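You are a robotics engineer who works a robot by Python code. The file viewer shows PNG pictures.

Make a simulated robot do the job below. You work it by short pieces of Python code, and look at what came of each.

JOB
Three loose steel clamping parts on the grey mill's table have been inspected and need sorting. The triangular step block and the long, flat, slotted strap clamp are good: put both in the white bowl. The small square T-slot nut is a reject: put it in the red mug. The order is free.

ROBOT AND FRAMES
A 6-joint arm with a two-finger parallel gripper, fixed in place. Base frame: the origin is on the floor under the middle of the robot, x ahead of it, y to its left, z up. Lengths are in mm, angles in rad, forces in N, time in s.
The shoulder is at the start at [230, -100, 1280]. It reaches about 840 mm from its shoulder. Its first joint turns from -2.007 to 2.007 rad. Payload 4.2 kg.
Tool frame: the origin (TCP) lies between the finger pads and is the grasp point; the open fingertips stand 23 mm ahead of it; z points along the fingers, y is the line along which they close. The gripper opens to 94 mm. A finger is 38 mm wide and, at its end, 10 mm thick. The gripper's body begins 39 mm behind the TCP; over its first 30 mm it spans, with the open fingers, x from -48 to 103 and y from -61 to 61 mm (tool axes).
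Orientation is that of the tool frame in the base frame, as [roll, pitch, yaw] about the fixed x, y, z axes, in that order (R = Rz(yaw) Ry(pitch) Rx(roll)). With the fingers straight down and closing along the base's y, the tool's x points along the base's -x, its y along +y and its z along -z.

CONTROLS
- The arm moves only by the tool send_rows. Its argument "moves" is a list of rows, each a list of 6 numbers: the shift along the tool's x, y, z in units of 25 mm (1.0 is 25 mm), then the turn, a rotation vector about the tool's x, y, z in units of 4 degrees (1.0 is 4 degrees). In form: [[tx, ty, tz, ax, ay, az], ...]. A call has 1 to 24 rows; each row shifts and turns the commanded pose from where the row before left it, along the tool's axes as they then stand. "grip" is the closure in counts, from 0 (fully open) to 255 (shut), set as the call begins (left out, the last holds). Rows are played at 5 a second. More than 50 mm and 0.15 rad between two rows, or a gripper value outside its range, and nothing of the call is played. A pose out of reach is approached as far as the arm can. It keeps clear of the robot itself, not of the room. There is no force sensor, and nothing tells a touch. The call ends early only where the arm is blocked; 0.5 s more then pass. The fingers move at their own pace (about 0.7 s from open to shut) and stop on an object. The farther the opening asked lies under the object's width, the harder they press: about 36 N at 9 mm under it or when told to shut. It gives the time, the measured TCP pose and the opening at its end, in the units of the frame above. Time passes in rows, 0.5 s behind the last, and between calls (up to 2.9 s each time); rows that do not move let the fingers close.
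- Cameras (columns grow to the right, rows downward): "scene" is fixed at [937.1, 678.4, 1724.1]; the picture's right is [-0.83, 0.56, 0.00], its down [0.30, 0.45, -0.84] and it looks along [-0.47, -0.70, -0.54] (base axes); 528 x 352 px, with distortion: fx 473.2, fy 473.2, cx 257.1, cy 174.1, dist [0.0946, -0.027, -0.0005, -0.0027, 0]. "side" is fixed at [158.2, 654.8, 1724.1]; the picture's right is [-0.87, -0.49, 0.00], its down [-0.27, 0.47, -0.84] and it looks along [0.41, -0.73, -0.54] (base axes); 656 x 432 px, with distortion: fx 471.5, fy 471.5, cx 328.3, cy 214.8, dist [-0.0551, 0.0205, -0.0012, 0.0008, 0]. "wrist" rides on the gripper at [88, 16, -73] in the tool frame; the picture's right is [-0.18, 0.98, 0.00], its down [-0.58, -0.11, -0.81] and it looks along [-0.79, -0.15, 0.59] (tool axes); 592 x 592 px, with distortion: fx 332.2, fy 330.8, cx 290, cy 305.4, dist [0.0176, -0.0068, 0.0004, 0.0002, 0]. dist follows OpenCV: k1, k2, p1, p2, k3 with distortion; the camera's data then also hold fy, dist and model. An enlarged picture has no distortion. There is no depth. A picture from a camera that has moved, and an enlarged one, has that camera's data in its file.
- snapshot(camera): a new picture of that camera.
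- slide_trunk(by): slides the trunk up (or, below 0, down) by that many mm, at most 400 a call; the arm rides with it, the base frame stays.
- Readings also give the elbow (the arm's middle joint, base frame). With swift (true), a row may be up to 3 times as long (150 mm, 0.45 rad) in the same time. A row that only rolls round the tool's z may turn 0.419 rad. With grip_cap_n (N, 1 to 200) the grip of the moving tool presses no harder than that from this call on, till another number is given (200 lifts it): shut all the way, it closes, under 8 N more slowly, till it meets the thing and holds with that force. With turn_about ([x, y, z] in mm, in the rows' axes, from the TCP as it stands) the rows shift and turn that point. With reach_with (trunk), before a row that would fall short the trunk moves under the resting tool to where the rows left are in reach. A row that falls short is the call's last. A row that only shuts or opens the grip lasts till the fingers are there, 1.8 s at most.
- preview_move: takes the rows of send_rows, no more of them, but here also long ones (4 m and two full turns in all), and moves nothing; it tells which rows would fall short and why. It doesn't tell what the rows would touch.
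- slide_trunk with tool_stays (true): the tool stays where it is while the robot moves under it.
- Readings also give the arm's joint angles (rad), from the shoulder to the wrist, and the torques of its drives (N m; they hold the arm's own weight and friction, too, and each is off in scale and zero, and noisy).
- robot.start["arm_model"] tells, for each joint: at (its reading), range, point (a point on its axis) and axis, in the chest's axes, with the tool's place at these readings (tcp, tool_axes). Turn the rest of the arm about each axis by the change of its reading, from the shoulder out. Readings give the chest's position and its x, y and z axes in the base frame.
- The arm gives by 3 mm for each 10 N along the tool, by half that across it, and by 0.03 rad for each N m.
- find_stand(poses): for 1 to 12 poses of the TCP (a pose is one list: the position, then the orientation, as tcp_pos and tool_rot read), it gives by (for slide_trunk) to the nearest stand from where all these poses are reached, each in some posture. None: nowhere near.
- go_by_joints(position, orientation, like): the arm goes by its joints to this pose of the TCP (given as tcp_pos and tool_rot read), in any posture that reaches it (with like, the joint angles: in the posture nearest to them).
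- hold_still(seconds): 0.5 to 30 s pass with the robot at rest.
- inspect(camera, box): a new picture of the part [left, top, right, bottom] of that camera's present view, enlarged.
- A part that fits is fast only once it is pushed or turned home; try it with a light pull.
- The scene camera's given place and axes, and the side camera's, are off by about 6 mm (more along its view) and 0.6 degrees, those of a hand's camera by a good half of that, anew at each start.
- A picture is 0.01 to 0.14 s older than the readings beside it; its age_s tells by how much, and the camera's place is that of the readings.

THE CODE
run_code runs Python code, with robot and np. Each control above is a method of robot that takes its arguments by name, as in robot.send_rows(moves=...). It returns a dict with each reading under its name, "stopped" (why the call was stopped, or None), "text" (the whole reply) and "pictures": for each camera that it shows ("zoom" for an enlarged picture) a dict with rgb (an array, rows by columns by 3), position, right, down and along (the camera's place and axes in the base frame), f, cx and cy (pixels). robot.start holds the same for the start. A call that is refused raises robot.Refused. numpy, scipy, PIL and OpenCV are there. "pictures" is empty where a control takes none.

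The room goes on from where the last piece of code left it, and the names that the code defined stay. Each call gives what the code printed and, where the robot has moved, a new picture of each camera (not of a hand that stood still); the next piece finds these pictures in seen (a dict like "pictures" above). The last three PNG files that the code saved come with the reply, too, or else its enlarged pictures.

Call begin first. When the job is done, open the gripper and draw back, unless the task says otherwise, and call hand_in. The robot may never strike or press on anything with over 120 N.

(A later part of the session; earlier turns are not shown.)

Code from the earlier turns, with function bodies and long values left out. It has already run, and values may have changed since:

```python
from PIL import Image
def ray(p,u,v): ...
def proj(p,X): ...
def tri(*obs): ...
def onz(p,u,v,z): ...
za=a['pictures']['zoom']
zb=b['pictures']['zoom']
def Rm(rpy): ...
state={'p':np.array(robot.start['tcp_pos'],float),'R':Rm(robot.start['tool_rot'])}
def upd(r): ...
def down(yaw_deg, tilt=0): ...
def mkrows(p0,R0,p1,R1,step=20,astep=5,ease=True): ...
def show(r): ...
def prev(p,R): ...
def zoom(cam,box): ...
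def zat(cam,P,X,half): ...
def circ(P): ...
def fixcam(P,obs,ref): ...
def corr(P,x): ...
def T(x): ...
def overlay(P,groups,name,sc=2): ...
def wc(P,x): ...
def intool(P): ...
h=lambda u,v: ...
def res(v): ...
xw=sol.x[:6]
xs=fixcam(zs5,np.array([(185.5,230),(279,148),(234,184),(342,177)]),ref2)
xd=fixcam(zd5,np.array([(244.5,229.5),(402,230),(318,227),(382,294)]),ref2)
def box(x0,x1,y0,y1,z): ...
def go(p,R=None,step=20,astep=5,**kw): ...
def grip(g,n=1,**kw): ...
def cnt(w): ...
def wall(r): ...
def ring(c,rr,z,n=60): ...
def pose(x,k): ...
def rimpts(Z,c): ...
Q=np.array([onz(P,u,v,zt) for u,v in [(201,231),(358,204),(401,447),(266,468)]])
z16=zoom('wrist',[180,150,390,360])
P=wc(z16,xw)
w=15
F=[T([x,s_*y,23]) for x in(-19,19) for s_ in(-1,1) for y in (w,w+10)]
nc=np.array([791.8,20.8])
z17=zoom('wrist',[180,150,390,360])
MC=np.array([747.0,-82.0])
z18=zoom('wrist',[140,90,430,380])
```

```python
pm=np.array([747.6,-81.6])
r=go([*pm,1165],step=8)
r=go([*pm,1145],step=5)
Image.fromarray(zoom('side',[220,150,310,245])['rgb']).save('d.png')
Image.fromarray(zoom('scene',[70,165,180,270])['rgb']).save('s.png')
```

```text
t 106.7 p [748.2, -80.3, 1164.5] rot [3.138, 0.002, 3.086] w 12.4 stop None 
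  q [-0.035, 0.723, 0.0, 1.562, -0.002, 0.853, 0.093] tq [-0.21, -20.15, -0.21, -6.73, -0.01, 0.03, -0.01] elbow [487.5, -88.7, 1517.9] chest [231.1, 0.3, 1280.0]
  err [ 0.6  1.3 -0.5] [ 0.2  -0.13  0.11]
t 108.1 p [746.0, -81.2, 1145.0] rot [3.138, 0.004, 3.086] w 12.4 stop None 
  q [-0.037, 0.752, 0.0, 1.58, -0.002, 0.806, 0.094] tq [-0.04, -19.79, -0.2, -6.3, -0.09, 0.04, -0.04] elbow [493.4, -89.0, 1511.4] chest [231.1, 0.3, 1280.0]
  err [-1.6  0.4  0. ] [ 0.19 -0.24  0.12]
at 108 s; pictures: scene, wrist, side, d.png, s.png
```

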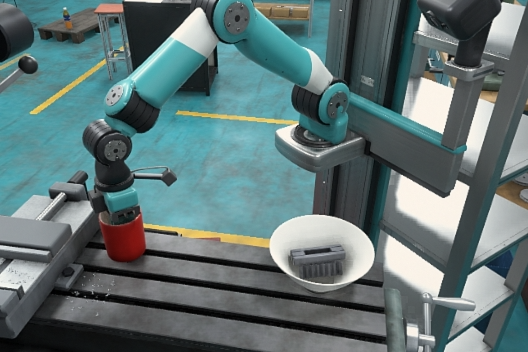

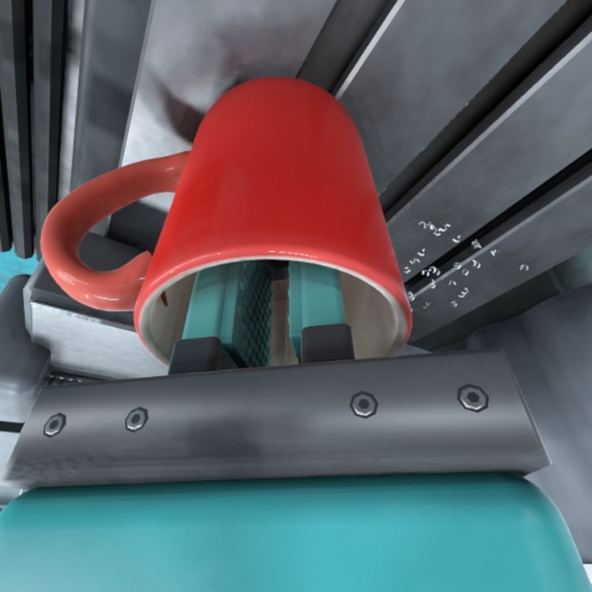

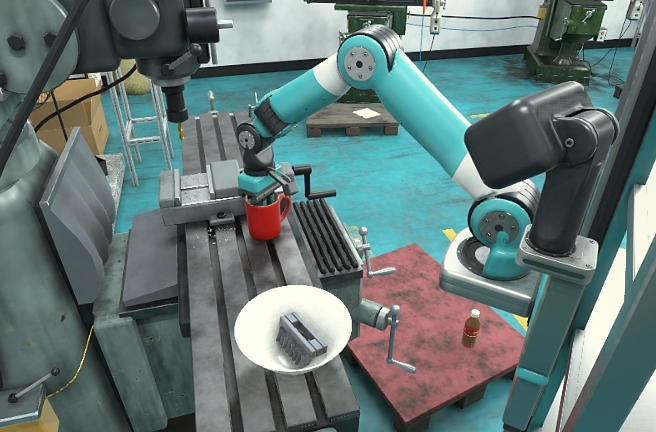

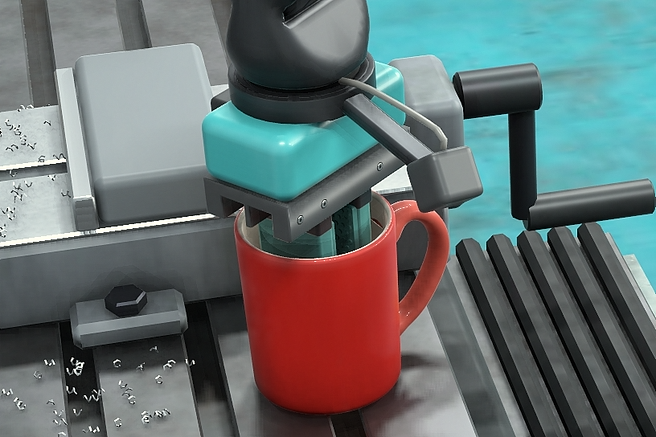

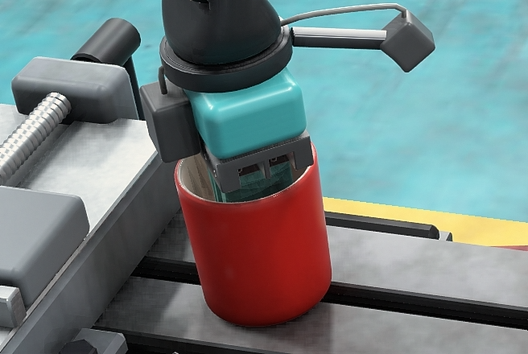

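```python
r=go([pm[0]+.5,pm[1]-.3,1132],step=3)
Image.fromarray(zoom('side',[220,150,310,245])['rgb']).save('d.png')
grip(cnt(18),n=6)
r=go([pm[0]+.5,pm[1]-.3,1165],step=6)
r=go([pm[0]+.5,pm[1]-.3,1225],step=12)
r=go([775,-80,1225],step=12)
W19=robot.snapshot(camera='wrist')['pictures']['wrist']
Image.fromarray(zat('wrist',wc(W19,xw),[747,-82,1135],120)['rgb']).save('w1.png')
```

```text
t 109.8 p [746.4, -81.1, 1131.2] rot [3.138, 0.004, 3.086] w 12.4 stop None 
  q [-0.035, 0.778, 0.0, 1.581, -0.002, 0.778, 0.093] tq [-0.59, -20.66, -0.23, -6.22, 0.09, 0.05, 0.01] elbow [501.5, -90.3, 1504.6] chest [231.2, 0.3, 1280.0]
  err [-1.7  0.8 -0.8] [ 0.19 -0.24  0.12]
t 111.4 p [746.5, -81.2, 1131.3] rot [3.138, 0.002, 3.086] w 18.0 stop None 
  q [-0.035, 0.778, 0.0, 1.581, -0.002, 0.778, 0.093] tq [-0.19, -20.3, -0.26, -6.33, 0.03, 0.12, -0.01] elbow [501.5, -90.3, 1504.6] chest [231.2, 0.3, 1280.0]
t 113.3 p [746.9, -80.5, 1165.8] rot [3.138, 0.002, 3.086] w 18.0 stop None 
  q [-0.037, 0.724, 0.0, 1.564, -0.002, 0.852, 0.094] tq [-0.75, -20.5, -0.21, -6.92, -0.05, 0.19, 0.02] elbow [491.1, -90.1, 1520.3] chest [231.2, 0.2, 1280.0]
  err [-1.2  1.4  0.8] [ 0.2  -0.13  0.11]
t 114.9 p [748.0, -82.7, 1225.1] rot [3.138, 0.004, 3.086] w 18.0 stop None 
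  q [-0.033, 0.634, 0.0, 1.511, -0.003, 0.993, 0.091] tq [-0.54, -19.29, -0.16, -7.3, 0.03, 0.19, 0.01] elbow [468.5, -94.1, 1539.4] chest [231.1, 0.3, 1280.0]
  err [-0.1 -0.8  0.1] [ 0.19 -0.24  0.12]
t 116.4 p [775.2, -80.2, 1225.9] rot [3.138, 0.002, 3.086] w 18.0 stop None 
  q [-0.035, 0.71, 0.0, 1.37, -0.003, 1.059, 0.094] tq [0.1, -20.65, -0.2, -7.14, 0.02, 0.05, -0.06] elbow [487.4, -92.7, 1521.0] chest [231.3, 0.3, 1280.0]
  err [ 0.2 -0.2  0.9] [ 0.2  -0.13  0.11]
at 116 s; pictures: scene, wrist, side, d.png, w1.png
```

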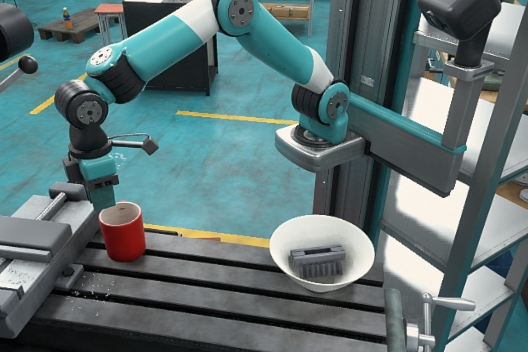

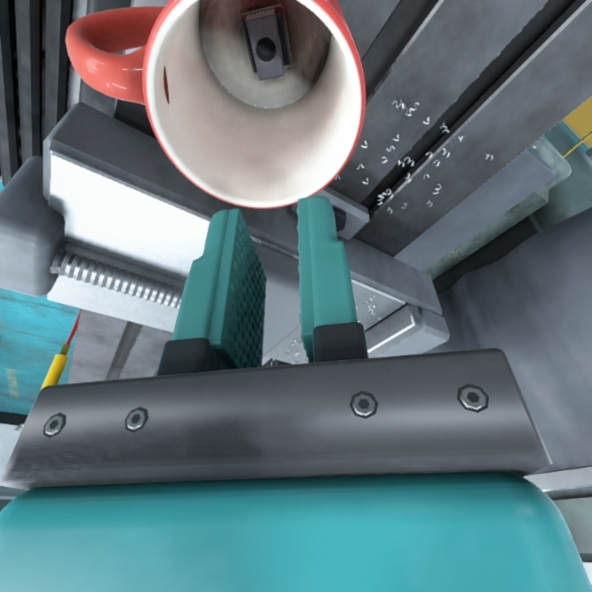

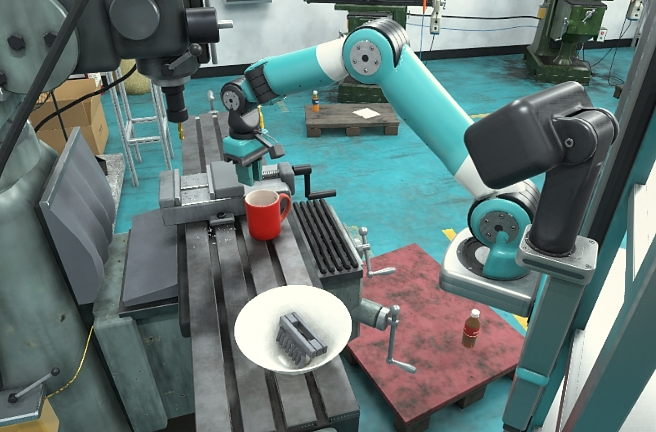

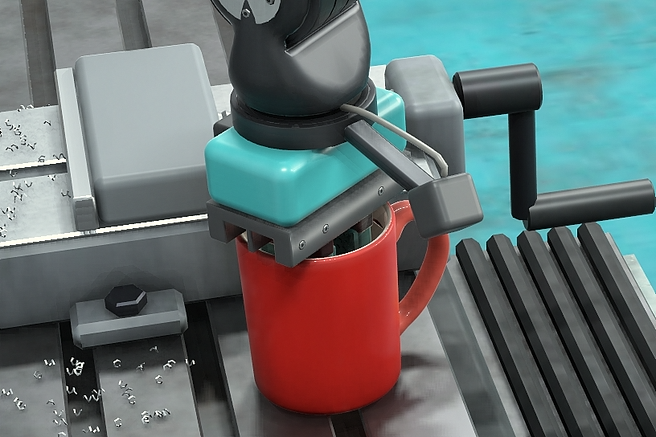

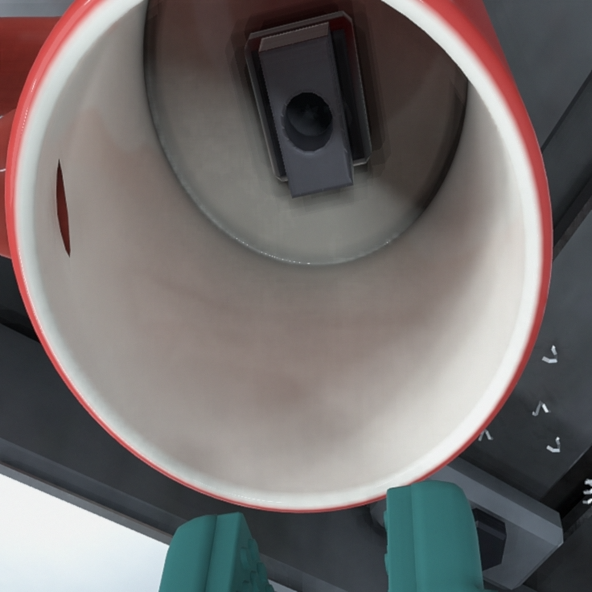

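```python
r=go([690,-90,1260],step=20,grip=0,grip_cap_n=200)
r=go([590,-140,1410],down(0),step=25)
upd(robot.hold_still(seconds=3))
Image.fromarray(zoom('scene',[60,175,400,345])['rgb']).save('s.png')
Image.fromarray(zoom('side',[170,175,380,385])['rgb']).save('d.png')
print(state['r']['gripper_width'])
```

```text
t 118.1 p [690.1, -90.6, 1260.4] rot [3.138, 0.004, 3.086] w 94.3 stop None 
  q [-0.019, 0.438, 0.0, 1.73, -0.003, 0.97, 0.077] tq [-0.42, -15.57, -0.28, -7.33, 0.07, 0.19, 0.01] elbow [410.0, -100.5, 1578.9] chest [231.1, 0.3, 1280.0]
  err [ 0.1 -0.6  0.4] [ 0.19 -0.24  0.12]
t 120.5 p [587.2, -140.6, 1408.5] rot [3.138, 0.003, 3.138] w 94.3 stop None 
  q [0.113, 0.037, 0.0, 1.785, -0.005, 1.318, -0.105] tq [-0.21, -10.55, -0.22, -7.63, 0.11, 0.11, -0.06] elbow [278.7, -106.8, 1628.9] chest [231.3, 0.3, 1280.0]
  err [-2.8 -0.6 -1.5] [ 0.21 -0.17 -0.21]
94.3
at 123 s; pictures: scene, wrist, side, s.png, d.png
```

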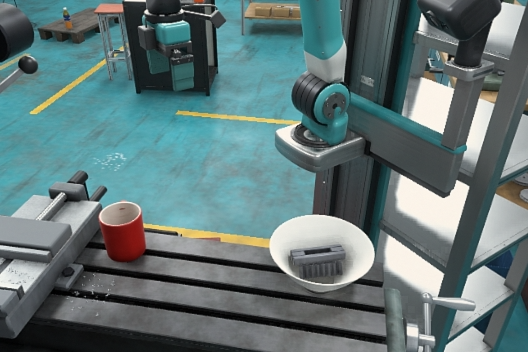

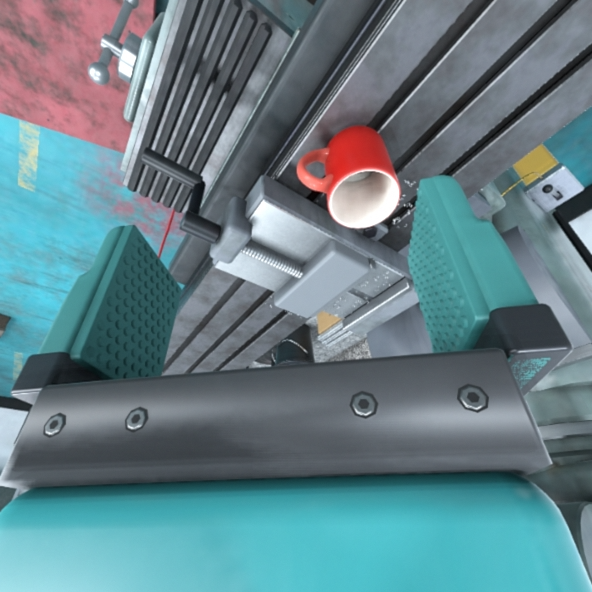

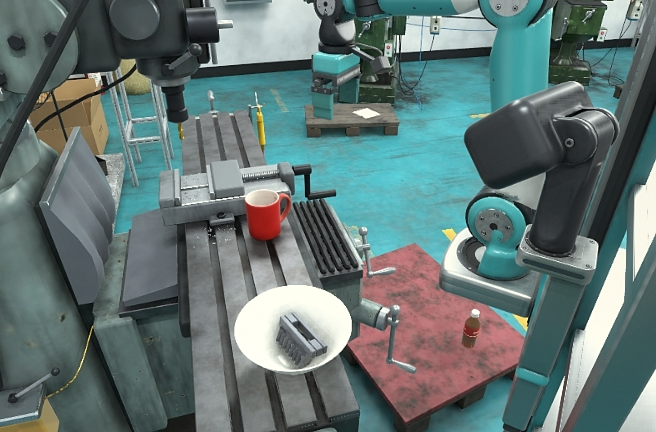

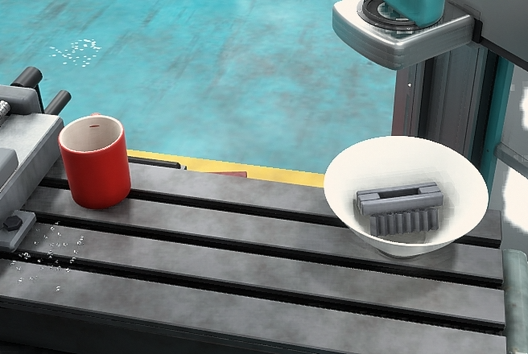

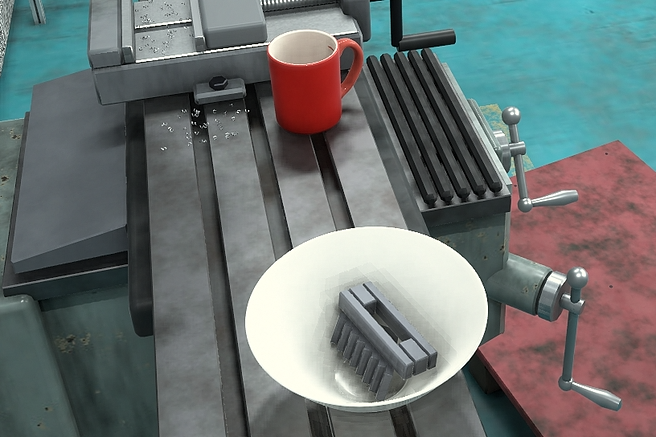

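Request:
hand_in()

```text
Handed in.
```

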